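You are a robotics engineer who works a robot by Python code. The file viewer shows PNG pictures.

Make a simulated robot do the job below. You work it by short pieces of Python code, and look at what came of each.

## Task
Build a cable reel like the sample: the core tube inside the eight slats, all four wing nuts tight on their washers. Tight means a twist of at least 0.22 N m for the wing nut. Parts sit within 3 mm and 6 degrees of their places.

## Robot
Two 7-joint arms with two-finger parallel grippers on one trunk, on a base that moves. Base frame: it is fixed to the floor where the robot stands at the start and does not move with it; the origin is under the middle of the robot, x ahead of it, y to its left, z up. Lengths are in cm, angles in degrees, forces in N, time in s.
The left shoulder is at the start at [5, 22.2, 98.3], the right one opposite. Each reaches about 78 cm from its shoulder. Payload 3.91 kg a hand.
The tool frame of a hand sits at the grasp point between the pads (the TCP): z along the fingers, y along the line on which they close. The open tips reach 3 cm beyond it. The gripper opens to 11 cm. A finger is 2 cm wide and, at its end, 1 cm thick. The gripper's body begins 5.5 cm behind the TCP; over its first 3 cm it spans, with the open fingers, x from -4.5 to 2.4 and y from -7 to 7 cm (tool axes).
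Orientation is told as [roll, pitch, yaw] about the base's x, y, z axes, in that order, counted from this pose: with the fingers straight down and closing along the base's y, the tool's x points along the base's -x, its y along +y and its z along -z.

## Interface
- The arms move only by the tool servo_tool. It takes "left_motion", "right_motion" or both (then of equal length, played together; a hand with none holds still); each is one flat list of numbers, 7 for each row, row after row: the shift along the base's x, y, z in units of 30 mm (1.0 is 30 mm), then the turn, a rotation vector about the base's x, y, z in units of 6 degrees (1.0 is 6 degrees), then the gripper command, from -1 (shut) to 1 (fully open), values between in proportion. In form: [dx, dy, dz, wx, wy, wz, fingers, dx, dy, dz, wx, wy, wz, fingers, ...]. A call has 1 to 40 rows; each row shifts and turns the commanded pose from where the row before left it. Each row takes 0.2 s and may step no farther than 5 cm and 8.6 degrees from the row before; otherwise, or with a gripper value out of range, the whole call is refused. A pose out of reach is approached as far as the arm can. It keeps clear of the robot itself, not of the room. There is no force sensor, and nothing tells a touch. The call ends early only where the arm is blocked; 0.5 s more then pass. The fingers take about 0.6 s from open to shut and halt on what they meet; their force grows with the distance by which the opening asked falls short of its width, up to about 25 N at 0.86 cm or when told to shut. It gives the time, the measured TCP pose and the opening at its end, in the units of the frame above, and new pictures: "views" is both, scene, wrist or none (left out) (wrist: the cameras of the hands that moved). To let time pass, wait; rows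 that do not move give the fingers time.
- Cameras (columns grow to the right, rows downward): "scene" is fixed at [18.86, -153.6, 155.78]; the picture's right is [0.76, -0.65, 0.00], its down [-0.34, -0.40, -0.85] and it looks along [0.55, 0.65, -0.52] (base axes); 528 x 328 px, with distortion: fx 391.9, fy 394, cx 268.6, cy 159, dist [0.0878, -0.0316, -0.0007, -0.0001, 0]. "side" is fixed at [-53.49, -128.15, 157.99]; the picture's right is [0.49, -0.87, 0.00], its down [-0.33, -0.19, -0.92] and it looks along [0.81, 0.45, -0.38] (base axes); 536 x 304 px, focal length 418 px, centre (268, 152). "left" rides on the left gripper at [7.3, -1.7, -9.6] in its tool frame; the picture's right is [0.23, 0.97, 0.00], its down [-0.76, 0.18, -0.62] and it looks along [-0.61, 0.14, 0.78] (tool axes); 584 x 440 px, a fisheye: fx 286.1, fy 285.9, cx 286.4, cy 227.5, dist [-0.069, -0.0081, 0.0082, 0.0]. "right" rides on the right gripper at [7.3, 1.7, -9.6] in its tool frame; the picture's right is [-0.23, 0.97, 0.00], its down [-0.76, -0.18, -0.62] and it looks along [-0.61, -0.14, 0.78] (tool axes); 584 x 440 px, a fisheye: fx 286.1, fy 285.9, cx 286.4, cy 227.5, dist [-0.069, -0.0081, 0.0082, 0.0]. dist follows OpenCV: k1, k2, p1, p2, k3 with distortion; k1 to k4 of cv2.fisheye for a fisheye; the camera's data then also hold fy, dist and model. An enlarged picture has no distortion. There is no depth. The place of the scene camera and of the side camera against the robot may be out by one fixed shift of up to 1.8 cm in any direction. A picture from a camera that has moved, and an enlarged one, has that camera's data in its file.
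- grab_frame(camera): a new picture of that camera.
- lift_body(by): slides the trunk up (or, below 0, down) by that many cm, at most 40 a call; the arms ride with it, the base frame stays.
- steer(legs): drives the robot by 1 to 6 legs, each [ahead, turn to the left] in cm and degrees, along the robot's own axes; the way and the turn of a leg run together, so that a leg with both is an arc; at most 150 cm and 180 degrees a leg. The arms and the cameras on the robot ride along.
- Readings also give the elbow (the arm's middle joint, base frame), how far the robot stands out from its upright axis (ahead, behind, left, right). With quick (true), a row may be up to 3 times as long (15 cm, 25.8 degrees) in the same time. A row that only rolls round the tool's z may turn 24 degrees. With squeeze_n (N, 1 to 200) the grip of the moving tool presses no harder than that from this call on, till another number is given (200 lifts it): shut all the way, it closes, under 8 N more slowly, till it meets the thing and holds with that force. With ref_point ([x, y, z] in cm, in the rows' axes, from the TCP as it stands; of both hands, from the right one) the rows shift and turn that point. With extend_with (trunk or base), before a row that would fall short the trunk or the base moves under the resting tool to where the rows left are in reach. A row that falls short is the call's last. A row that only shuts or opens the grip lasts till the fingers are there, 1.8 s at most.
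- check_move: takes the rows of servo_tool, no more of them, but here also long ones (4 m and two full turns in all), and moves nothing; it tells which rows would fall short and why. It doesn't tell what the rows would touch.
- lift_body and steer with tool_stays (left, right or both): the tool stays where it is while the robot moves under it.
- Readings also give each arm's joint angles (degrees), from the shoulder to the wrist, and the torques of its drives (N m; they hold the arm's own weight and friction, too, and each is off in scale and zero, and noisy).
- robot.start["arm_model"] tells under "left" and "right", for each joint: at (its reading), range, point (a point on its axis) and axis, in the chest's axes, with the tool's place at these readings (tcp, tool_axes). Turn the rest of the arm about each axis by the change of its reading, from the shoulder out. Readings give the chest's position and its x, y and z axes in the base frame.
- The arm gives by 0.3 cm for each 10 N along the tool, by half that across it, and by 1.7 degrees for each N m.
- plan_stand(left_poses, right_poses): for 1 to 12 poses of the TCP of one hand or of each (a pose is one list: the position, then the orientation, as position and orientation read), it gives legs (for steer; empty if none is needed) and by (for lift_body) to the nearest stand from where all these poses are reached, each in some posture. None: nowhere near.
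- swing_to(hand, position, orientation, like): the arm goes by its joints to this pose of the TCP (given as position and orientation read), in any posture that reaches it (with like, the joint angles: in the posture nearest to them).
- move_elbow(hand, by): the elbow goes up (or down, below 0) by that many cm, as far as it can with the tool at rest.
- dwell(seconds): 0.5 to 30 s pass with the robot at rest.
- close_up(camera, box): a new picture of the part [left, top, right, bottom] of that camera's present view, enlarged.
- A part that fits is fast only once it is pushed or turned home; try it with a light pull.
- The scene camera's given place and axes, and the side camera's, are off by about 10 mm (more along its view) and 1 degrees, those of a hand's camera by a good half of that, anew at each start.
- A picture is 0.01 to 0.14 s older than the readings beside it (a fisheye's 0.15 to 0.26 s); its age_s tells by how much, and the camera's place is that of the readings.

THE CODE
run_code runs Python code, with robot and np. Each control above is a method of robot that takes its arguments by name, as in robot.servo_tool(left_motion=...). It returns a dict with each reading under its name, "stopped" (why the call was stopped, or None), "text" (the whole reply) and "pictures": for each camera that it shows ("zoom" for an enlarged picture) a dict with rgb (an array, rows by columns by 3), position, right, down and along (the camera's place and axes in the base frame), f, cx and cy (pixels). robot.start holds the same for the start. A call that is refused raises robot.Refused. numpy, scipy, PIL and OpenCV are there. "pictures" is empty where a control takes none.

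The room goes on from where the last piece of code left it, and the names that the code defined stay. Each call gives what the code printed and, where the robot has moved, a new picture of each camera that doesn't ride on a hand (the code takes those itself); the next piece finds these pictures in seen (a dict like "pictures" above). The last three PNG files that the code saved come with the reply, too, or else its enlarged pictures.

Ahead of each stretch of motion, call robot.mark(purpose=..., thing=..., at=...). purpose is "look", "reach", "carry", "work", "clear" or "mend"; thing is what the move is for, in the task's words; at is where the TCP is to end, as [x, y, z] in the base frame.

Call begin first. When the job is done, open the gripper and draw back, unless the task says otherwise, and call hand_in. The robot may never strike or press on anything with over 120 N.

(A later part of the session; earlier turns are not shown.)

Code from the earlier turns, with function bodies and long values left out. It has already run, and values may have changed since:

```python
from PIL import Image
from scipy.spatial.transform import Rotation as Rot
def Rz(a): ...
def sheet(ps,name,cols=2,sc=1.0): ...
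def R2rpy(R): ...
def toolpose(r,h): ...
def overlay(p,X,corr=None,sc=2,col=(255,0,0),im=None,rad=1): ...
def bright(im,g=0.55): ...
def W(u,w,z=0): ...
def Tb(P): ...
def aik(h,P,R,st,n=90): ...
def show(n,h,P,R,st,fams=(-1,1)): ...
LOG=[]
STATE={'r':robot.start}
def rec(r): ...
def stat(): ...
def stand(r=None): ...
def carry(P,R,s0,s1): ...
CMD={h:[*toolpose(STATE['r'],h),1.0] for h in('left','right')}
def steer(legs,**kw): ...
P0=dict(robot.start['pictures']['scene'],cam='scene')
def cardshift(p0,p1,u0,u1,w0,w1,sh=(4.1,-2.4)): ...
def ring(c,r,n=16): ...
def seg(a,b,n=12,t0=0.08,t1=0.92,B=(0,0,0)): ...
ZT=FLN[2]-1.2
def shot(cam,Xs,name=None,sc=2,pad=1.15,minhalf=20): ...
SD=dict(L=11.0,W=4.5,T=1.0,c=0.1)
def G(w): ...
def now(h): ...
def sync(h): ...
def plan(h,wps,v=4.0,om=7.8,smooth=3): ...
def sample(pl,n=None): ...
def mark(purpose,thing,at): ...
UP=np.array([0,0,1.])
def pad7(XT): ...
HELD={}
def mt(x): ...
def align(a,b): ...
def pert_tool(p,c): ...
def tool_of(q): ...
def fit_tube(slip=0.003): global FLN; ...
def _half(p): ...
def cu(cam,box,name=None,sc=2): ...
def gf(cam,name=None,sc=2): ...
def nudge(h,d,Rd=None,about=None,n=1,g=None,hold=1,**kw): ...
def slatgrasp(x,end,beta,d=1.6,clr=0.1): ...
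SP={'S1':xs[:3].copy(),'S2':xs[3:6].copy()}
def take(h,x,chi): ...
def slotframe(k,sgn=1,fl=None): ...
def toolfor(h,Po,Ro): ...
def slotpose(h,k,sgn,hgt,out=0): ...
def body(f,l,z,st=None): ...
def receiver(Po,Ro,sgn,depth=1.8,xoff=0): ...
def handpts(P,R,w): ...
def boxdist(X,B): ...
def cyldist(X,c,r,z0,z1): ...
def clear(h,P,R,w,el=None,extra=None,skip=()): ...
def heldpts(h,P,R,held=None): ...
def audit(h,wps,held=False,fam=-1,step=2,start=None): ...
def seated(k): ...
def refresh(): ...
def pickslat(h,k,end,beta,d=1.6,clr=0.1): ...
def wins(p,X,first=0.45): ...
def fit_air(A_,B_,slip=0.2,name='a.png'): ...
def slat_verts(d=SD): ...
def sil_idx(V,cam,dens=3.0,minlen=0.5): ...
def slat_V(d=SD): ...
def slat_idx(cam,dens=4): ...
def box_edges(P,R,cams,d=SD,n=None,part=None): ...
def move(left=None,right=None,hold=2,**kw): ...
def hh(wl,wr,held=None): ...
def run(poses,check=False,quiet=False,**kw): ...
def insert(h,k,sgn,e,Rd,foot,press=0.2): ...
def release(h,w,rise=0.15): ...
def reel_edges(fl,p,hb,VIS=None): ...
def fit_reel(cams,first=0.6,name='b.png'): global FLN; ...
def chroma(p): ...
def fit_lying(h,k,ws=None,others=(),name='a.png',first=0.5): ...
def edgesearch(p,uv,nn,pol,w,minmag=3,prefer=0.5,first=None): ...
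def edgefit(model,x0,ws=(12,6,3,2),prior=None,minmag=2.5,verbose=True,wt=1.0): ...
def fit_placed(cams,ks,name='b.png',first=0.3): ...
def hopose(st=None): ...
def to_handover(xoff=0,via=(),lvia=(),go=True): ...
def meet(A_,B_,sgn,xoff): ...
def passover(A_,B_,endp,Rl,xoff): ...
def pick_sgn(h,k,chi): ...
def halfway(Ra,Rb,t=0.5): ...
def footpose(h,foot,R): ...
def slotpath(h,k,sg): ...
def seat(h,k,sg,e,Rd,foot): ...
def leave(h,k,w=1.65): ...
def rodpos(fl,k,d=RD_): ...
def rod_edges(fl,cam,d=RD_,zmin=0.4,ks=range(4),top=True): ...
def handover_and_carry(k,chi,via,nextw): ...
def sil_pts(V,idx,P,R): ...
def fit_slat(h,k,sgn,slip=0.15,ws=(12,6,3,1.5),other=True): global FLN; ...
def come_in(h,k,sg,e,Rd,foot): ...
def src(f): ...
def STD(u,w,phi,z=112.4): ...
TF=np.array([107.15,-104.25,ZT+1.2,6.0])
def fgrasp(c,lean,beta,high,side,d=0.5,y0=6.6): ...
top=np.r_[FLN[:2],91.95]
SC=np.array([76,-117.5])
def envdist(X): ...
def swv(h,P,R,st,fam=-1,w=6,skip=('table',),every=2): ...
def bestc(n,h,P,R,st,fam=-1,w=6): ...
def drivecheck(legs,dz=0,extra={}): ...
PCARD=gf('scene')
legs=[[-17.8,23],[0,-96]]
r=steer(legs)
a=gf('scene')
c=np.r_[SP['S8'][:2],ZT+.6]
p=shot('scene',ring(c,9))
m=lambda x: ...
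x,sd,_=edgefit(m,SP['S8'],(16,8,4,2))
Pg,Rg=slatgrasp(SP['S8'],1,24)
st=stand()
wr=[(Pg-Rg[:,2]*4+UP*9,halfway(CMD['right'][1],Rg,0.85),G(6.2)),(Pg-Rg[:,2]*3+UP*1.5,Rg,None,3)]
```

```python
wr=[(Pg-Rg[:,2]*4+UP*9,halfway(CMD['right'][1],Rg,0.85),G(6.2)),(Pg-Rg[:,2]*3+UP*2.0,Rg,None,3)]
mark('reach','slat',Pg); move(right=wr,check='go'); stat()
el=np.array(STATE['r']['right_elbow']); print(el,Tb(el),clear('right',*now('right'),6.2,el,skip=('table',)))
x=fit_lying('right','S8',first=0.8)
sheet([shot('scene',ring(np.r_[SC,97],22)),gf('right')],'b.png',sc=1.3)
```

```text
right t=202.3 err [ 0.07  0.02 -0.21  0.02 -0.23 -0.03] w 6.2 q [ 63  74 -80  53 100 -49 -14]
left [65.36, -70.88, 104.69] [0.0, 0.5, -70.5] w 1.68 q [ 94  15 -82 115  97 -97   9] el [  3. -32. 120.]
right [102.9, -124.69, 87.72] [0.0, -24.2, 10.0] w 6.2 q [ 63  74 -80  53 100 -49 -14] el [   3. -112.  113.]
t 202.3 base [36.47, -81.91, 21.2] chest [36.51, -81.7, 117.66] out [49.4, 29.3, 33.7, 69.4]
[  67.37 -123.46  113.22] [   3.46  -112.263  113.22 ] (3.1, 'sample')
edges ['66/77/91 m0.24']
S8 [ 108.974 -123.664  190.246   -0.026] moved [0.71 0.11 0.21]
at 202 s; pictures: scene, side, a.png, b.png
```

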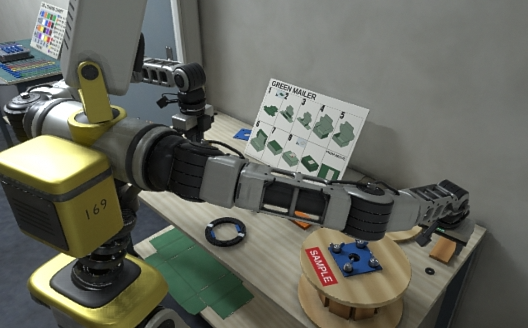

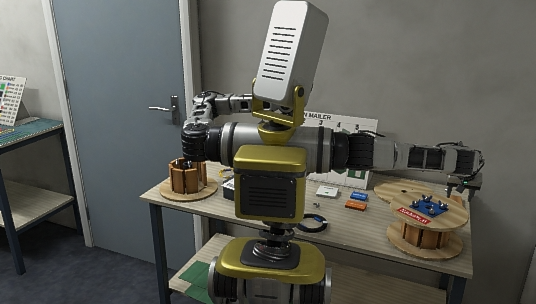

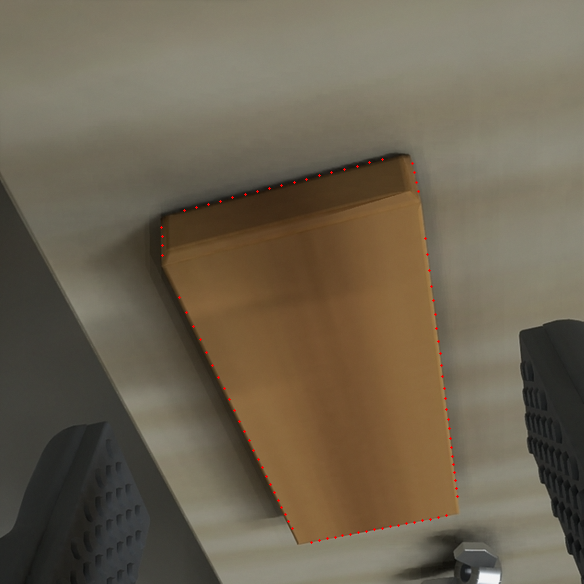

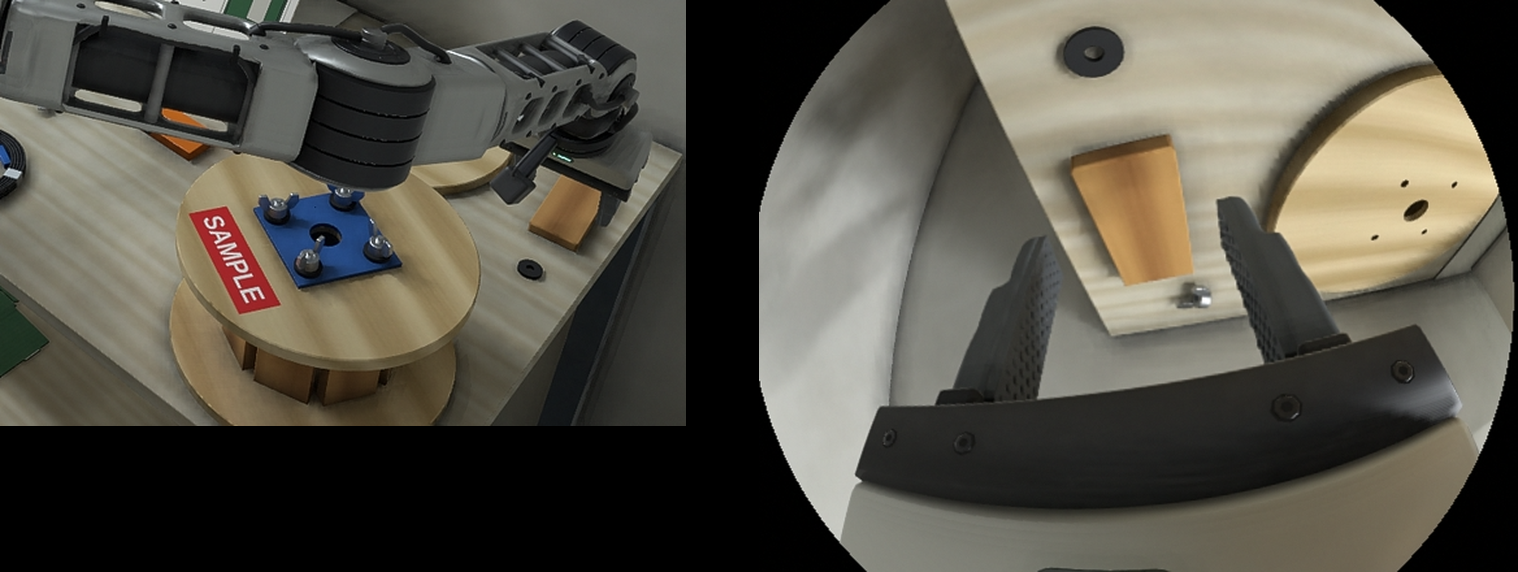

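```python
def clear2(h,P,R,w,el):
    X,r=handpts(P,R,w); wr=P-19*R[:,2]; t=np.linspace(0,1,8)[:,None]; F=wr+(el-wr)*t
    a=envdist(X)['sample']-r; b=envdist(F)['sample']-np.linspace(5.5,7,8); i=a.argmin()
    return 'hand',a.min().round(1),(R.T@(X[i]-P)).round(1),'arm',b.round(1)
P,R=now('right'); print(clear2('right',P,R,6.2,el))
Pg,Rg=slatgrasp(SP['S8'],1,24); st=stand()
for m_,c_,q_,e_ in swv('right',Pg,Rg,st,every=1):
    if e_[2]>106 and q_[0]>30: print(int(m_),q_.round(),Tb(e_).round(),clear2('right',Pg,Rg,6.2,e_))
w=STATE['r']['right_width']
f1=shot('right',[P+R@[a,s*(w/2+b),z] for s in(1,) for a in(-1,1) for b in(0,1) for z in(1.5,3)],pad=1.4)
f2=shot('right',[P+R@[a,s*(w/2+b),z] for s in(-1,) for a in(-1,1) for b in(0,1) for z in(1.5,3)],pad=1.4)
ims=[]
for f,s in((f1,1),(f2,-1)):
    X=np.concatenate([seg(P+R@[a,s*w/2,1],P+R@[a,s*w/2,3],12,0,1)[0] for a in(-1,1)]+[seg(P+R@[-1,s*w/2,3],P+R@[1,s*w/2,3],12,0,1)[0],seg(P+R@[1,s*w/2,3],P+R@[1,s*(w/2+1),3],6,0,1)[0]])
    ims.append(overlay(dict(f,rgb=bright(f['rgb'],.55)),X,None,1))
sheet(ims,'a.png')
VW4=shot('right',ring([98.7,-125.2,80.2],2.2)); VN4=shot('right',ring([118.4,-119.3,80.5],3.5)); VTF=shot('right',ring(TF[:3]+[.7,.1,0],12))
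sheet([VW4,VN4,VTF],'b.png',cols=3,sc=0.9)
```

```text
('hand', np.float64(3.1), array([  7.8,   1.7, -10.3]), 'arm', array([ 9.8,  8.8,  7.9,  7.3,  7.7,  8.6,  9.6, 11. ]))
30 [ 42.  57. -31.  36.  73. -58. -24.] [   6. -108.  106.] ('hand', np.float64(4.5), array([  7.8,   1.7, -10.3]), 'arm', array([7.8, 5.3, 4. , 2.5, 1.8, 2.4, 3. , 3.6]))
30 [ 43.  58. -36.  36.  77. -57. -24.] [   6. -108.  107.] ('hand', np.float64(4.5), array([  7.8,   1.7, -10.3]), 'arm', array([7.8, 5.3, 4.1, 2.7, 2.1, 2.7, 3.4, 4. ]))
30 [ 45.  59. -41.  36.  80. -55. -23.] [   6. -108.  107.] ('hand', np.float64(4.5), array([  7.8,   1.7, -10.3]), 'arm', array([7.8, 5.4, 4.3, 2.9, 2.3, 3. , 3.8, 4.5]))
30 [ 47.  60. -46.  36.  84. -54. -23.] [   6. -109.  108.] ('hand', np.float64(4.5), array([  7.8,   1.7, -10.3]), 'arm', array([7.8, 5.5, 4.4, 3.1, 2.6, 3.4, 4.2, 5. ]))
30 [ 49.  61. -52.  36.  88. -53. -23.] [   7. -109.  108.] ('hand', np.float64(4.5), array([  7.8,   1.7, -10.3]), 'arm', array([7.8, 5.5, 4.6, 3.3, 2.9, 3.7, 4.6, 5.5]))
30 [ 51.  62. -57.  36.  91. -52. -23.] [   7. -109.  109.] ('hand', np.float64(4.5), array([  7.8,   1.7, -10.3]), 'arm', array([7.8, 5.6, 4.7, 3.5, 3.2, 4. , 5. , 5.9]))
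30 [ 53.  62. -63.  36.  95. -50. -23.] [   7. -109.  109.] ('hand', np.float64(4.5), array([  7.8,   1.7, -10.3]), 'arm', array([7.8, 5.7, 4.8, 3.7, 3.5, 4.4, 5.4, 6.4]))
30 [ 55.  63. -69.  36.  99. -49. -23.] [   7. -109.  110.] ('hand', np.float64(4.5), array([  7.8,   1.7, -10.3]), 'arm', array([7.8, 5.7, 5. , 3.9, 3.7, 4.7, 5.8, 6.9]))
30 [ 58.  63. -75.  36. 103. -48. -24.] [   7. -109.  110.] ('hand', np.float64(4.5), array([  7.8,   1.7, -10.3]), 'arm', array([7.8, 5.8, 5.1, 4.1, 4. , 5.1, 6.2, 7.4]))
30 [ 61.  64. -81.  36. 107. -47. -24.] [   7. -109.  111.] ('hand', np.float64(4.5), array([  7.8,   1.7, -10.3]), 'arm', array([7.8, 5.9, 5.3, 4.3, 4.3, 5.4, 6.6, 7.8]))
30 [ 63.  64. -88.  36. 112. -45. -25.] [   7. -109.  111.] ('hand', np.float64(4.5), array([  7.8,   1.7, -10.3]), 'arm', array([7.8, 5.9, 5.4, 4.5, 4.6, 5.7, 7. , 8.3]))
30 [ 66.  64. -94.  36. 116. -44. -25.] [   8. -109.  111.] ('hand', np.float64(4.5), array([  7.8,   1.7, -10.3]), 'arm', array([7.8, 6. , 5.6, 4.7, 4.8, 6.1, 7.4, 8.8]))
30 [  69.   63. -100.   36.  120.  -43.  -26.] [   8. -109.  112.] ('hand', np.float64(4.5), array([  7.8,   1.7, -10.3]), 'arm', array([7.8, 6.1, 5.7, 4.9, 5.1, 6.4, 7.8, 9.2]))
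30 [  72.   63. -106.   36.  125.  -42.  -27.] [   8. -109.  112.] ('hand', np.float64(4.5), array([  7.8,   1.7, -10.3]), 'arm', array([7.8, 6.1, 5.8, 5.1, 5.4, 6.7, 8.2, 9.6]))
30 [  74.   63. -113.   36.  129.  -41.  -28.] [   8. -109.  113.] ('hand', np.float64(4.5), array([  7.8,   1.7, -10.3]), 'arm', array([ 7.8,  6.2,  5.9,  5.3,  5.6,  7. ,  8.5, 10.1]))
28 [  77.   62. -118.   36.  134.  -40.  -30.] [   9. -108.  113.] ('hand', np.float64(4.5), array([  7.8,   1.7, -10.3]), 'arm', array([ 7.8,  6.3,  6.1,  5.5,  5.8,  7.3,  8.9, 10.4]))
22 [  79.   62. -124.   36.  139.  -39.  -31.] [   9. -108.  114.] ('hand', np.float64(4.5), array([  7.8,   1.7, -10.3]), 'arm', array([ 7.8,  6.3,  6.2,  5.6,  6. ,  7.5,  9.2, 10.8]))
17 [  81.   61. -130.   36.  144.  -39.  -33.] [   9. -108.  114.] ('hand', np.float64(4.5), array([  7.8,   1.7, -10.3]), 'arm', array([ 7.8,  6.4,  6.3,  5.8,  6.2,  7.8,  9.5, 11.2]))
11 [  83.   60. -135.   36.  149.  -38.  -35.] [   9. -108.  114.] ('hand', np.float64(4.5), array([  7.8,   1.7, -10.3]), 'arm', array([ 7.8,  6.4,  6.4,  5.9,  6.4,  8. ,  9.8, 11.5]))
6 [  84.   59. -140.   36.  155.  -37.  -36.] [  10. -108.  114.] ('hand', np.float64(4.5), array([  7.8,   1.7, -10.3]), 'arm', array([ 7.8,  6.5,  6.5,  6.1,  6.6,  8.2, 10. , 11.8]))
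1 [  86.   58. -145.   36.  160.  -37.  -38.] [  10. -107.  115.] ('hand', np.float64(4.5), array([  7.8,   1.7, -10.3]), 'arm', array([ 7.8,  6.5,  6.6,  6.2,  6.8,  8.4, 10.2, 12.1]))
1 [  86.   37.  145.   36. -109.  -46.  -68.] [  15. -100.  114.] ('hand', np.float64(4.5), array([  7.8,   1.7, -10.3]), 'arm', array([ 7.8,  6.5,  6.5,  6.4,  6.8,  8.1,  9.8, 11.6]))
5 [  85.   36.  142.   36. -105.  -48.  -68.] [  15. -100.  114.] ('hand', np.float64(4.5), array([  7.8,   1.7, -10.3]), 'arm', array([ 7.8,  6.5,  6.4,  6.2,  6.6,  7.9,  9.6, 11.3]))
8 [  84.   35.  139.   36. -100.  -49.  -69.] [ 15. -99. 114.] ('hand', np.float64(4.5), array([  7.8,   1.7, -10.3]), 'arm', array([ 7.8,  6.4,  6.3,  6.1,  6.5,  7.7,  9.3, 11. ]))
11 [ 83.  34. 136.  36. -97. -50. -69.] [ 15. -99. 113.] ('hand', np.float64(4.5), array([  7.8,   1.7, -10.3]), 'arm', array([ 7.8,  6.4,  6.2,  6. ,  6.3,  7.4,  9. , 10.7]))
14 [ 82.  34. 132.  36. -93. -51. -69.] [ 15. -99. 113.] ('hand', np.float64(4.5), array([  7.8,   1.7, -10.3]), 'arm', array([ 7.8,  6.3,  6.1,  5.9,  6.1,  7.2,  8.7, 10.4]))
17 [ 81.  33. 129.  36. -89. -53. -69.] [ 15. -98. 112.] ('hand', np.float64(4.5), array([  7.8,   1.7, -10.3]), 'arm', array([ 7.8,  6.3,  6. ,  5.7,  5.9,  6.9,  8.3, 10. ]))
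21 [ 79.  32. 126.  36. -85. -54. -69.] [ 15. -98. 112.] ('hand', np.float64(4.5), array([  7.8,   1.7, -10.3]), 'arm', array([7.8, 6.2, 5.9, 5.6, 5.6, 6.6, 8. , 9.6]))
24 [ 78.  31. 123.  36. -81. -55. -69.] [ 15. -98. 112.] ('hand', np.float64(4.5), array([  7.8,   1.7, -10.3]), 'arm', array([7.8, 6.2, 5.8, 5.4, 5.4, 6.3, 7.6, 9.2]))
27 [ 77.  31. 120.  36. -78. -56. -68.] [ 15. -98. 111.] ('hand', np.float64(4.5), array([  7.8,   1.7, -10.3]), 'arm', array([7.8, 6.1, 5.6, 5.2, 5.2, 6. , 7.3, 8.9]))
30 [ 76.  30. 116.  36. -74. -58. -68.] [ 15. -97. 111.] ('hand', np.float64(4.5), array([  7.8,   1.7, -10.3]), 'arm', array([7.8, 6.1, 5.5, 5. , 4.9, 5.7, 6.9, 8.4]))
30 [ 74.  30. 113.  36. -71. -59. -68.] [ 15. -97. 110.] ('hand', np.float64(4.5), array([  7.8,   1.7, -10.3]), 'arm', array([7.8, 6. , 5.4, 4.8, 4.7, 5.4, 6.5, 8. ]))
30 [ 73.  29. 110.  36. -67. -60. -67.] [ 15. -97. 110.] ('hand', np.float64(4.5), array([  7.8,   1.7, -10.3]), 'arm', array([7.8, 5.9, 5.2, 4.7, 4.4, 5. , 6.1, 7.6]))
30 [ 72.  29. 107.  36. -64. -61. -67.] [ 15. -97. 109.] ('hand', np.float64(4.5), array([  7.8,   1.7, -10.3]), 'arm', array([7.8, 5.9, 5.1, 4.5, 4.1, 4.7, 5.7, 7.2]))
30 [ 70.  28. 104.  36. -60. -62. -66.] [ 15. -97. 109.] ('hand', np.float64(4.5), array([  7.8,   1.7, -10.3]), 'arm', array([7.8, 5.8, 4.9, 4.3, 3.8, 4.3, 5.3, 6.7]))
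30 [ 69.  28. 101.  36. -57. -63. -65.] [ 15. -97. 108.] ('hand', np.float64(4.5), array([  7.8,   1.7, -10.3]), 'arm', array([7.8, 5.7, 4.8, 4.1, 3.5, 4. , 4.9, 6.3]))
30 [ 68.  28.  97.  36. -53. -64. -64.] [ 14. -97. 108.] ('hand', np.float64(4.5), array([  7.8,   1.7, -10.3]), 'arm', array([7.8, 5.6, 4.7, 3.9, 3.3, 3.6, 4.5, 5.8]))
30 [ 66.  28.  94.  36. -50. -65. -63.] [ 14. -97. 107.] ('hand', np.float64(4.5), array([  7.8,   1.7, -10.3]), 'arm', array([7.8, 5.6, 4.5, 3.6, 3. , 3.3, 4.1, 5.4]))
30 [ 65.  28.  91.  36. -46. -66. -62.] [ 14. -97. 107.] ('hand', np.float64(4.5), array([  7.8,   1.7, -10.3]), 'arm', array([7.8, 5.5, 4.4, 3.4, 2.7, 2.9, 3.7, 4.9]))
30 [ 64.  28.  88.  36. -43. -67. -61.] [ 14. -97. 106.] ('hand', np.float64(4.5), array([  7.8,   1.7, -10.3]), 'arm', array([7.8, 5.4, 4.2, 3.2, 2.4, 2.6, 3.3, 4.5]))
at 202 s; pictures: a.png, b.png
```

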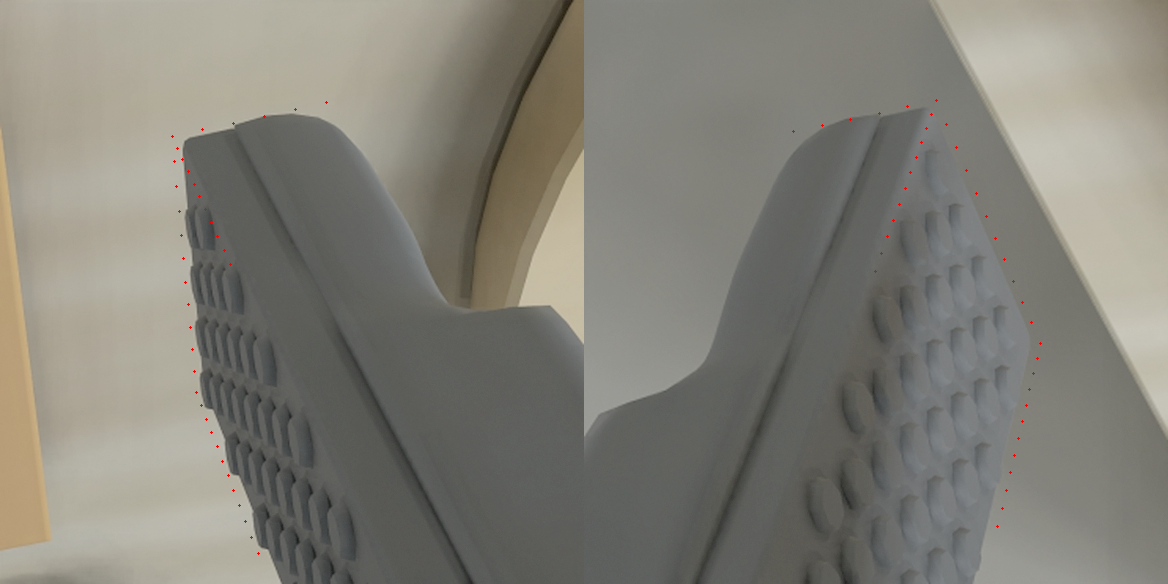

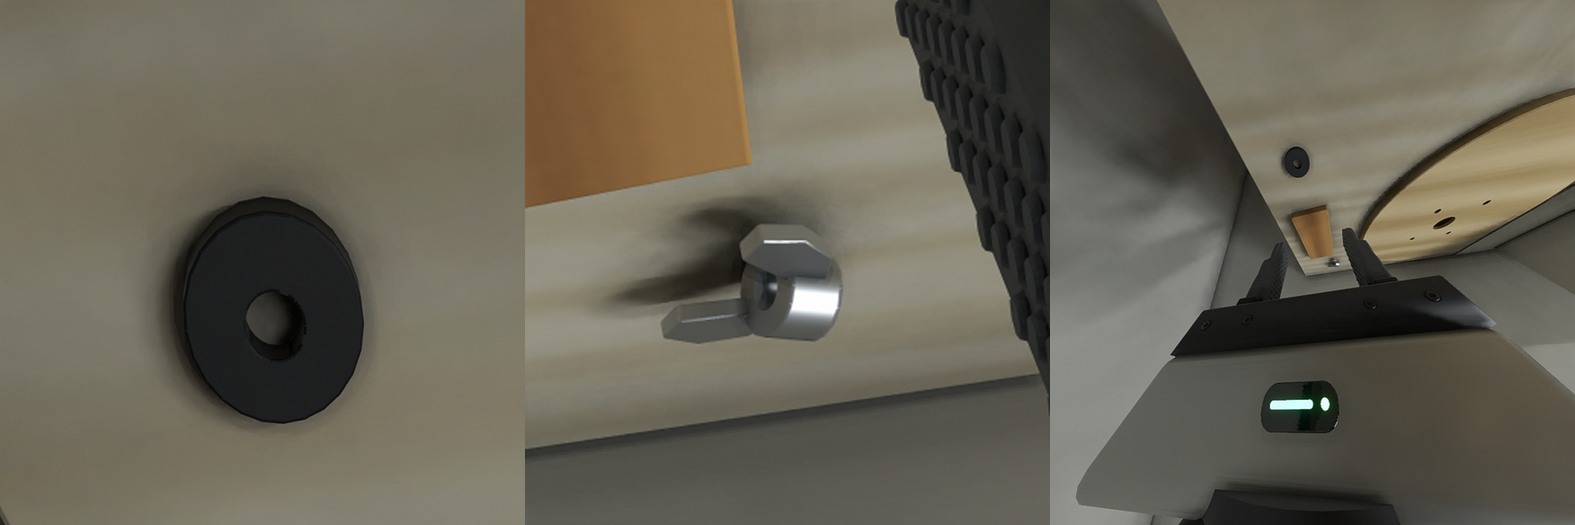

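```python
pickslat('right','S8',1,24); stat()
def hopose(st=None):
    st=stand() if st is None else st
    return body(42,-10,105,st),Rz(st[3]+90)@Rot.from_euler('y',-50,degrees=True).as_matrix()
Po,Ro=hopose(); PA,RA=toolfor('right',Po,Ro); print(Tb(PA),R2rpy(RA)); P,R,_=CMD['right']
via=[(W(36,-110,97),R),(W(28,-95,103),halfway(R,RA,0.4))]
to_handover(0,via=via,go=False)
```

```text
right t=203.8 err [-0.11  0.08 -0.   -0.29  0.21 -0.19] w 6.2 q [ 59  64 -78  38 104 -47 -22]
edges ['74/91/91 m0.46']
S8 [ 108.917 -123.69   190.105    0.068] moved [-0.06 -0.03 -0.14]
corner height 0.03 y -0.08
 right t=204.8 err [-0.09  0.12 -0.01 -0.34  0.17 -0.2 ] w 4.53 q [ 59  64 -78  38 104 -47 -22]
left [65.36, -70.88, 104.69] [0.0, 0.5, -70.5] w 1.68 q [ 94  15 -82 115  97 -97   9] el [  3. -32. 120.]
right [104.81, -124.27, 83.21] [-0.3, -23.8, 10.1] w 4.53 q [ 59  64 -78  38 104 -47 -22] el [   7. -109.  110.]
t 204.8 base [36.47, -81.91, 21.2] chest [36.51, -81.7, 117.66] out [50.9, 29.3, 33.7, 69.7]
[ 21.583 -70.806 103.41 ] [  0.    -73.772 111.07 ]
right 32/0.6sa 43/2.5sa 58/5.3 56/6.8 46/6.9 39/6.9 34/5.7 33/1.3sa 33/-0.5sa 36/-1.2sa 39/-1.9sa 40/-2.2sa
left 27/22.1 31/23.2 33/23.8 38/24.5 41/25.3 43/25.6 43/23.4 43/22.3 43/22.3
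hand-hand [53.4, 52.7, 47.1, 41.7, 38.0, 32.9, 28.5, 24.9, 20.6, 15.9, 12.7]
24 rows: every row is in reach
at 205 s; pictures: scene, side, a.png
```

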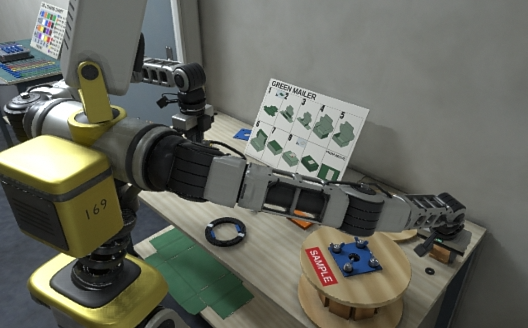

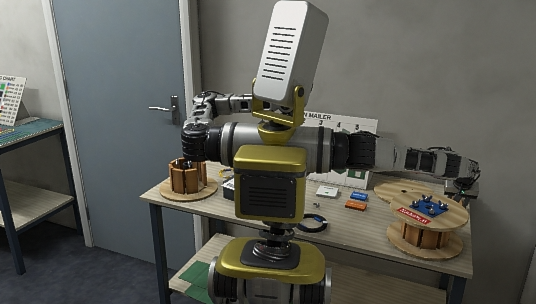

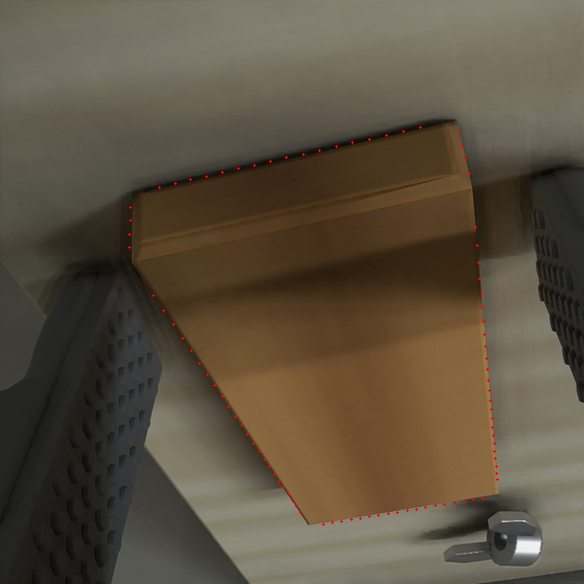

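```python
def hopose(st=None):
    st=stand() if st is None else st
    return body(42,-6,111.5,st),Rz(st[3]+90)@Rot.from_euler('y',-50,degrees=True).as_matrix()
Po,Ro=hopose(); PA,RA=toolfor('right',Po,Ro); print(Tb(PA),R2rpy(RA)); P,R,_=CMD['right']
via=[(W(37,-111,99),R),(W(29,-93,108),halfway(R,RA,0.4))]
to_handover(0,via=via,go=False)
```

```text
[ 20.549 -66.942 109.91 ] [  0.    -73.772 111.07 ]
right 32/0.6sa 42/2.1sa 58/6.5 51/9.2 49/10.3 40/11.3 34/7.2 31/2.2sa 30/-1.2sa 31/-2.9sa 35/-2.9sa 36/-2.8sa
left 27/22.2 27/23.5 29/24.6 30/25.8 32/26.4 37/27.6 39/27.5 39/26.7 39/26.7
hand-hand [53.5, 53.6, 49.3, 44.9, 40.8, 35.2, 30.5, 26.6, 22.0, 16.6, 12.8]
24 rows: every row is in reach
at 205 s; pictures: scene, side
```

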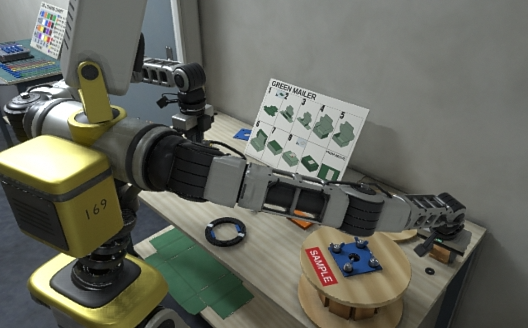

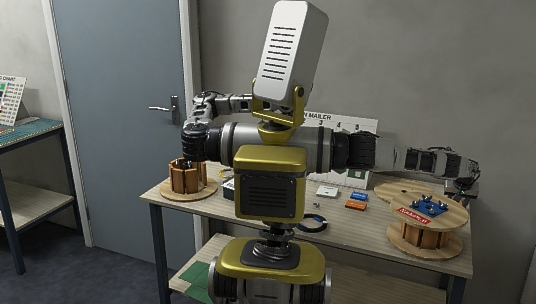

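```python
for r in LOG:
    if 'right_elbow' in r and 4.3<r['right_width']<4.7:
        st=stand(r); P,R=toolpose(r,'right'); f=lambda X:(Rz(st[3]).T@(np.array(X)-st[:3])).round(0)
        print(round(r['clock']),f(P),np.round(R2rpy(Rz(st[3]).T@R)),'el',f(r['right_elbow']),np.round(r['right_joint angles']).astype(int))
st=stand()
for m_,c_,q_,e_ in swv('right',PA,RA,st,every=3): print(int(m_),c_,q_.round(),Tb(e_).round())
```

```text
99 [ 29. -68. -29.] [  0. -45.  -1.] el [ -5. -49.  -7.] [ 120  118 -130   75  118  -42  -58]
104 [ 43.  -7. -19.] [ -0.  45. -47.] el [ 31. -36.  -5.] [ 80  32 -85  77 127 -87  90]
106 [ 43.  -7. -20.] [  0.  45. -47.] el [ 31. -36.  -5.] [ 79  32 -86  77 126 -86  89]
114 [ 52. -32. -29.] [  0. -10.  74.] el [ 24. -45.  -5.] [ 76  52 -88  75  93 -74 -53]
117 [ 42. -14. -10.] [  0. -60.  90.] el [ 19. -48.  -4.] [ 73  64 -70 107 134 -60 -61]
119 [ 42. -14. -10.] [  0. -60.  90.] el [ 19. -48.  -4.] [ 73  64 -70 107 134 -60 -61]
120 [ 42. -14. -10.] [  0. -60.  90.] el [ 19. -48.  -4.] [ 73  64 -70 107 134 -60 -60]
132 [ 55. -44. -29.] [ 0.  0. 74.] el [ 27. -42.  -5.] [ 77  45 -86  45  87 -80 -75]
135 [ 42. -13.  -9.] [  0. -50.  89.] el [ 22. -47.  -2.] [ 80  60 -71 109 123 -65 -46]
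136 [ 42. -13.  -9.] [  1. -50.  90.] el [ 22. -47.  -2.] [ 80  60 -71 109 123 -65 -46]
138 [ 42. -13.  -9.] [  0. -50.  89.] el [ 22. -47.  -2.] [ 80  60 -71 109 123 -65 -46]
149 [ 41. -45. -29.] [-0. -0. -1.] el [ 14. -51.  -2.] [ 71  77 -86  92  85 -76  16]
153 [ 42. -13.  -9.] [  0. -50.  90.] el [ 22. -47.  -2.] [ 79  59 -70 108 123 -65 -47]
154 [ 42. -13.  -9.] [ -0. -50.  90.] el [ 22. -47.  -2.] [ 79  59 -70 108 123 -65 -47]
156 [ 42. -13.  -9.] [  0. -51.  90.] el [ 22. -47.  -2.] [ 79  60 -70 108 123 -65 -47]
168 [ 30. -38. -30.] [  0.  -0. -13.] el [  8. -52.  -1.] [ 60  89 -82 123  77 -71  49]
173 [ 42. -12.  -9.] [  0. -50.  90.] el [ 22. -47.  -3.] [ 76  58 -67 108 121 -66 -45]
174 [ 42. -12.  -9.] [  0. -50.  90.] el [ 22. -47.  -3.] [ 76  58 -67 108 121 -66 -46]
176 [ 42. -12.  -9.] [  0. -50.  90.] el [ 22. -47.  -3.] [ 76  58 -67 108 121 -66 -46]
205 [ 48. -64. -34.] [ -0. -24. -11.] el [ 18. -48.  -7.] [ 59  64 -78  38 104 -47 -22]
9 (1.8, 'sample') [  33.    9.    6.  108.   90. -106.  -40.] [  6. -88.  94.]
18 (-2.3, 'sample') [ 32.  18.  -1. 108.  97. -96. -41.] [  6. -92.  95.]
28 (-3.1, 'sample') [ 33.  28.  -8. 108. 103. -86. -43.] [  7. -97.  97.]
36 (-2.8, 'sample') [ 35.  37. -17. 108. 111. -77. -46.] [   7. -100.   99.]
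36 (-0.2, 'sample') [ 40.  46. -27. 108. 119. -68. -50.] [   8. -104.  102.]
35 (3.8, 'sample') [ 49.  54. -41. 108. 128. -60. -56.] [   8. -106.  106.]
24 (8.2, 'sample') [ 62.  60. -60. 108. 140. -53. -64.] [   9. -108.  111.]
10 (12.8, 'sample') [ 81.  63. -84. 108. 154. -47. -75.] [   9. -108.  116.]
0 (19.5, 'sample') [ 129.   50. -146.  108. -157.  -46. -116.] [  10. -105.  129.]
5 (3.3, 'sample') [  33.    5.    9.  108.   87. -109.  -40.] [  6. -86.  94.]
at 205 s; pictures: none, as the robot has not moved
```

```python
def hopose(st=None):
    st=stand() if st is None else st
    return body(42,-9,108.5,st),Rz(st[3]+90)@Rot.from_euler('y',-50,degrees=True).as_matrix()
Po,Ro=hopose(); PA,RA=toolfor('right',Po,Ro); P,R,_=CMD['right']
via=[(W(37,-111,98),R),(W(29,-93,106),halfway(R,RA,0.4))]
to_handover(0,via=via); stat()
endp,Rl=meet('right','left',1,0)
assert abs(endp[1])<0.35 and abs(endp[0])<0.5 and 0.7<endp[2]<1.6
passover('right','left',endp,Rl,0); stat()
```

```text
right 32/0.6sa 42/2.1sa 58/6.1 52/8.4 48/9.0 39/9.7 34/5.4 32/2.5sa 32/-0.4sa 34/-1.8sa 37/-2.5sa 38/-2.7sa
left 27/22.2 31/23.5 32/24.4 34/25.5 36/26.4 41/27.3 43/26.7 45/25.8 45/25.8
hand-hand [53.4, 53.1, 48.2, 43.1, 38.5, 32.6, 27.8, 24.3, 20.5, 15.9, 12.7]
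 left t=209.7 err [ 0.09  0.06  0.06  0.09  0.16 -0.3 ] w 3.3 q [ 96  30 -68  97 112 -76  71]
 right t=209.7 err [-0.19 -0.02  0.26  0.15 -0.22 -0.15] w 4.53 q [ 72  66 -77 106 152 -52 -79]
left [76.08, -67.35, 118.38] [-39.9, 0.1, 20.8] w 3.3 q [ 96  30 -68  97 112 -76  71] el [ -1. -25. 121.]
right [80.43, -79.36, 107.17] [-0.7, -73.9, 111.6] w 4.53 q [ 72  66 -77 106 152 -52 -79] el [   8. -110.  113.]
t 209.7 base [36.47, -81.91, 21.2] chest [36.44, -81.88, 117.43] out [47.5, 29.3, 42.3, 55.2]
edges ['70/73/74 m0.18', '75/76/76 m0.10']
slip [-0.06 -0.01  0.02 -0.38  0.51  0.37] camB [ 0.06 -0.09  0.04 -0.05 -0.34 -0.1 ]
 left t=211.2 err [ 0.22 -0.09 -0.24 -0.33 -0.09  0.07] w 3.3 q [ 91  26 -72  98 106 -70  74]
edges ['70/74/74 m0.19', '75/75/75 m0.12']
slip [ 0.    0.01 -0.01  0.03 -0.03 -0.02] camB [ 0.07  0.04 -0.05  0.17 -0.34 -0.24]
end in B [ 0.156 -0.063  1.073] [[0.002, 1.0, 0.004], [-0.007, 0.004, -1.0], [-1.0, 0.002, 0.007]]
width 1.1
left [77.34, -70.75, 113.68] [-40.5, 0.4, 21.8] w 1.1 q [ 92  26 -72  99 105 -70  75] el [ -0. -27. 119.]
right [80.44, -79.34, 107.16] [-0.5, -73.7, 111.5] w 6.2 q [ 72  66 -77 106 152 -52 -79] el [   8. -110.  113.]
t 213.2 base [36.47, -81.91, 21.2] chest [36.45, -81.87, 117.43] out [47.5, 29.3, 40.0, 55.1]
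at 213 s; pictures: scene, side, b.png, a.png
```

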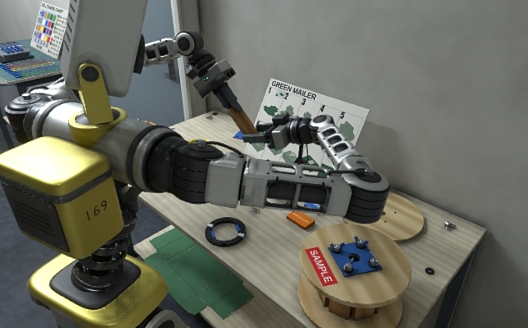

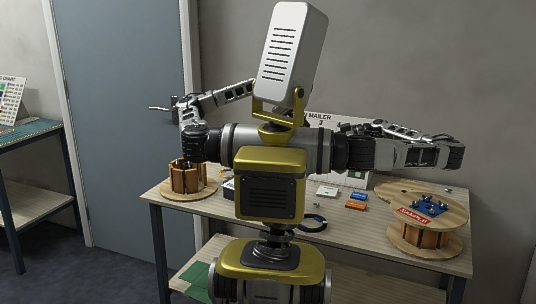

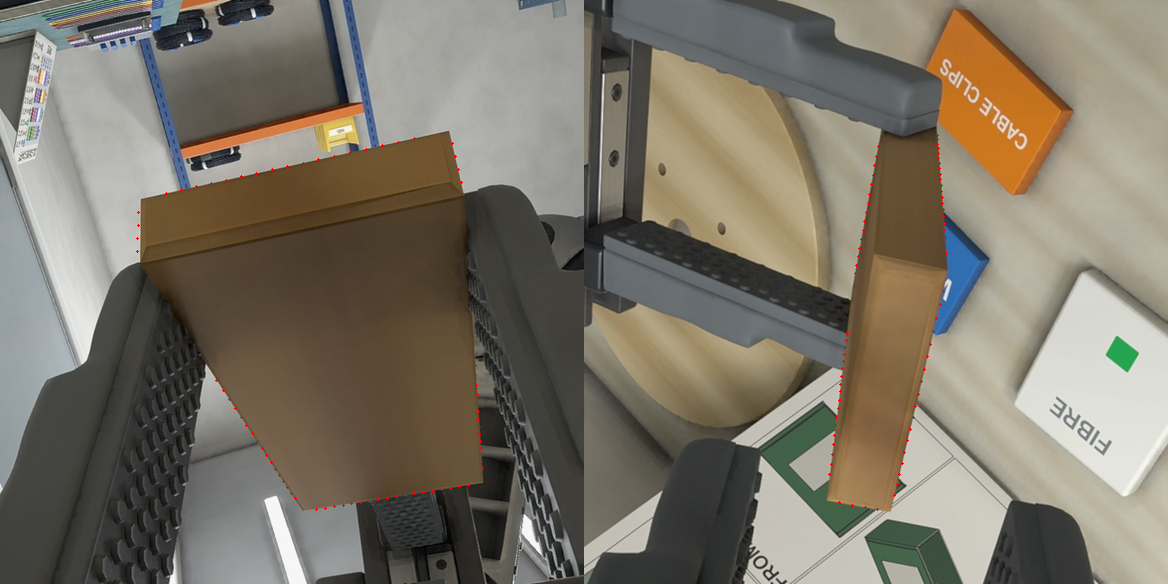

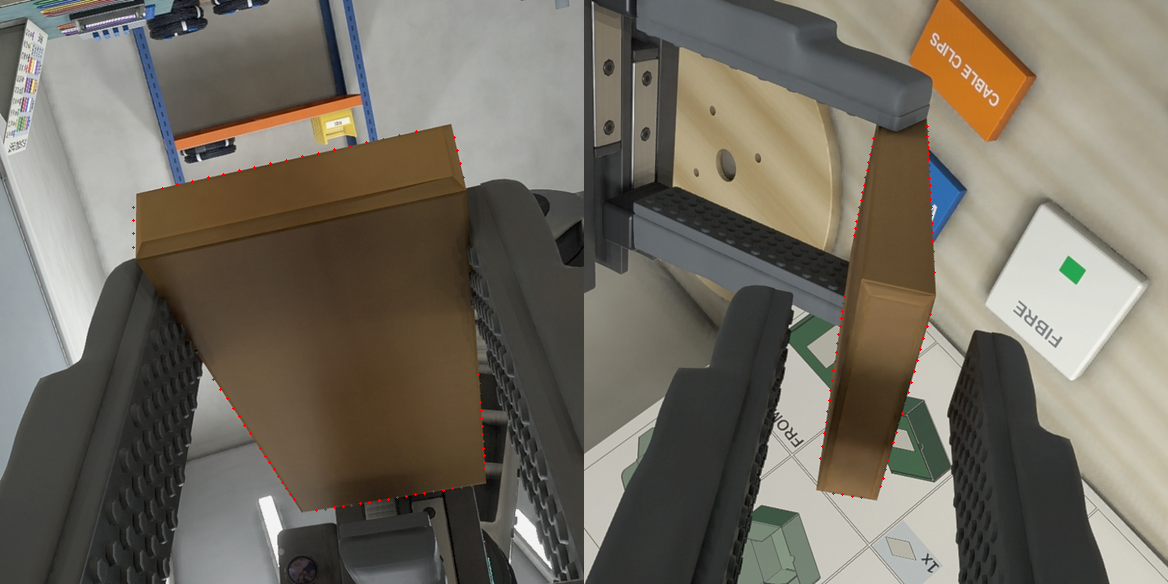

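```python
LEAN,BETA=165,42
TF[:2]+=[0.55,0.1]
sg=pick_sgn('left',6,186); Ps,Rs=slotpose('left',6,sg,17.5,1.0)
RS=STD(-24.3,-15.5,0,117.5); st=stand()
Pc,Rc=carry(Ps,Rs,RS,st); print(Tb(Pc),R2rpy(Rc)); show('slot6','left',*slotpose('left',6,sg,-0.7),RS); show('above','left',Ps,Rs,RS)
P,R,_=CMD['left']; wl=[(P+UP*1.0-R[:,2]*1.0,None,None,0.7),(Pc,Rc)]
Pf,Rf=fgrasp(TF,LEAN,BETA,0,1,y0=6.0); PR,RR,_=CMD['right']
wr=[(PR-RR[:,2]*5,None,None,3),(Pf+UP*16-Rz(LEAN)[:,0]*-6,halfway(RR,Rf,0.65),G(9)),(Pf+UP*5,Rf,1,3)]
audit('left',wl,True); audit('right',wr); hh(wl,wr); move(left=wl,right=wr,check=True)
bestc('TF','right',Pf,Rf,st,w=11)
Pp,Rp=fgrasp(top,LEAN+90.2,BETA,0,1); show('put','right',Pp,Rp,RS); show('put up','right',Pp+UP*6,Rp,RS)
```

```text
[ 15.597 -64.244 110.658] [ 0.     0.123 21.175]
slot6          left  | 28 [ 83   5 -94  92  83 -86  87] el [ 10   7 114] | 28 [ 83   5 -94  92 -97  86 -93] el [ 10   7 114]
above          left  |  5 [  94    0  -71   86   93 -109   87] el [ 10   5 120] |  5 [ 94   0 -71  86 -87 109 -93] el [ 10   5 120]
left 45/22.9 46/23.5 42/24.2 28/21.0 19/19.0 16/18.7
right 39/-1.6sa 39/-0.1sa 40/0.9sa 39/0.4sa 40/0.5sa 41/0.3sa 44/-0.4sa 45/-1.1sa 47/-2.4sa 54/1.7sa 60/4.3 60/4.3
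hand-hand [7.6, 11.1, 14.4, 17.6, 20.3, 23.1, 27.0, 28.9, 28.5, 27.1, 26.9]
23 rows: every row is in reach
TF                     33 (3.0, 'sample') [  78   62 -113   78   38  -41   89] [   9 -109  114]
put            right | 31 [ 31  21 -34 112  55 -83 -19] el [ -3 -48  94] | 19 [  24    7  -20  112 -136   96  151] el [ -6 -41  91]
put up         right | 29 [ 44  27 -39 115  64 -83  -9] el [  1 -50  99] | 11 [  32    6  -20  115 -132  103  158] el [ -2 -40  93]
at 213 s; pictures: scene, side
```

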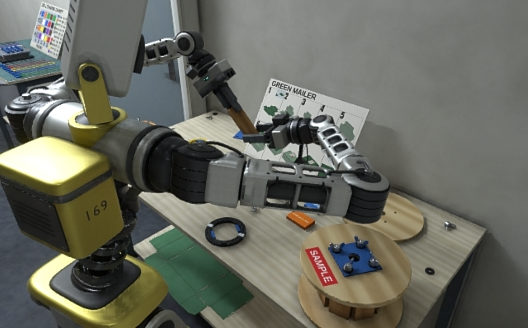

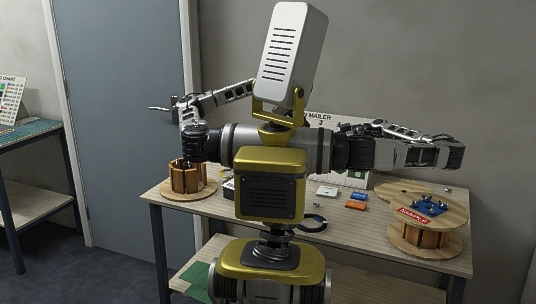

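```python
def hi(h,P,R,st,fam=-1,dz=-4,mmin=12):
    o=aik(h,P,R,st)
    if o is None: return None
    Q,m,el,w=o; ok=(m>0)&(Q[:,1]<110)&(np.sign(Q[:,5])==fam)&(Q[:,2]<60)
    if not ok.any(): return None
    cost=np.abs(el[:,2]-st[2]-dz)+np.maximum(0,mmin-m)*1.0; i=np.argmin(np.where(ok,cost,1e9)); return m[i],Q[i],el[i]
def audit(h,wps,held=False,fam=-1,step=2,start=None,skip=(),st=None,qs=False):
    old=CMD[h]
    if start is not None: CMD[h]=[start[0],start[1],start[2] if len(start)>2 else old[2]]
    st=stand() if st is None else st; ps=sample(plan(h,wps)); CMD[h]=old; out=[]
    for P,R,g in ps[::step]+[ps[-1]]:
        o=hi(h,P,R,st,fam); c=clear(h,P,R,max(1,(g+1)*5.5),None if o is None else o[2],heldpts(h,P,R,None if held is True else held) if held else None,skip=skip)
        out.append('%d/%s%s'%(-1 if o is None else o[0],c[0],c[1][:2] if c[0]<4 else '')+(str(o[1][4:].round().astype(int)) if qs and o else ''))
    print(h,' '.join(out))
Ps,Rs=slotpose('left',6,sg,15,1.0); Pc,Rc=carry(Ps,Rs,RS,st)
P,R,_=CMD['left']; foot=Pc+Rc@(HELD['left'][0]-HELD['left'][1][:,0]*SD['L']/2); print(foot)
wl=[(P+UP*1.0-R[:,2]*1.0,None,None,0.7),footpose('left',foot,halfway(R,Rc,0.75))]
wr=[(PR-RR[:,2]*5+UP*1,None,None,3),(Pf+UP*17+Rz(LEAN)[:,0]*4,halfway(RR,Rf,0.65),G(9)),(Pf+UP*5,Rf,1,3)]
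audit('left',wl,True); audit('right',wr,qs=True); hh(wl,wr); move(left=wl,right=wr,check=True)
```

```text
[ 74.188 -74.479  96.036]
left 32/17.5 28/17.2 20/17.5 12/18.4 11/16.2 11/16.2
right 11/10.9[153 -54 -79] 11/11.2[153 -59 -77] 16/10.8[148 -56 -70] 19/8.7[144 -49 -64] 30/7.5[133 -45 -51] 41/6.5[123 -39 -37] 48/6.1[104 -38 -17] 49/4.6[ 82 -35  10] 50/2.4sa[ 56 -37  45] 55/3.1sa[ 42 -46  68] 55/4.5[ 40 -50  76] 55/4.5[ 40 -50  76]
hand-hand [7.5, 10.5, 14.1, 18.3, 21.7, 26.4, 30.6, 32.7, 31.8, 29.8, 29.3]
23 rows: every row is in reach
at 213 s; pictures: scene, side
```

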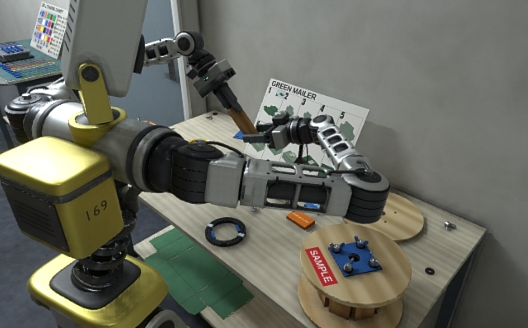

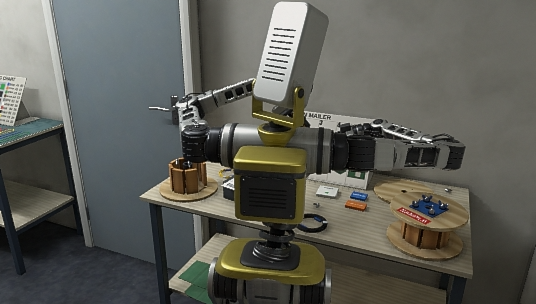

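```python
wr=[(PR-RR[:,2]*5+UP*1,None,None,3),(Pf+UP*19+Rz(LEAN)[:,0]*1.5,halfway(RR,Rf,0.7),G(9)),(Pf+UP*5,Rf,1,3.5)]
audit('right',wr)
mark('reach','top flange',Pf); move(left=wl,right=wr,check='go'); stat()
gf('right','a.png',1.8); sheet([shot('left',ring(TF[:3],13)),shot('scene',ring(TF[:3],16))],'b.png')
```

```text
right 11/10.9 11/11.2 16/11.2 24/9.8 31/9.0 45/8.5 49/8.6 52/7.9 52/4.6 56/3.4sa 55/4.5 55/4.5
 left t=217.9 err [-0.06  0.11 -0.1  -0.19 -0.37  0.28] w 1.09 q [100  13 -84  98 102 -86  86]
 right t=217.9 err [ 0.04 -0.06  0.11  0.    0.36  0.15] w 10.9 q [ 66  68 -86  84  40 -51  74]
left [73.55, -72.41, 107.89] [-10.4, -0.1, 21.6] w 1.09 q [100  13 -84  98 102 -86  86] el [  3. -33. 123.]
right [104.92, -109.64, 88.62] [0.0, -41.6, -14.8] w 10.9 q [ 66  68 -86  84  40 -51  74] el [   6. -111.  113.]
t 217.9 base [36.47, -81.91, 21.2] chest [36.47, -81.76, 117.54] out [59.8, 29.3, 32.4, 57.4]
at 218 s; pictures: scene, side, a.png, b.png
```

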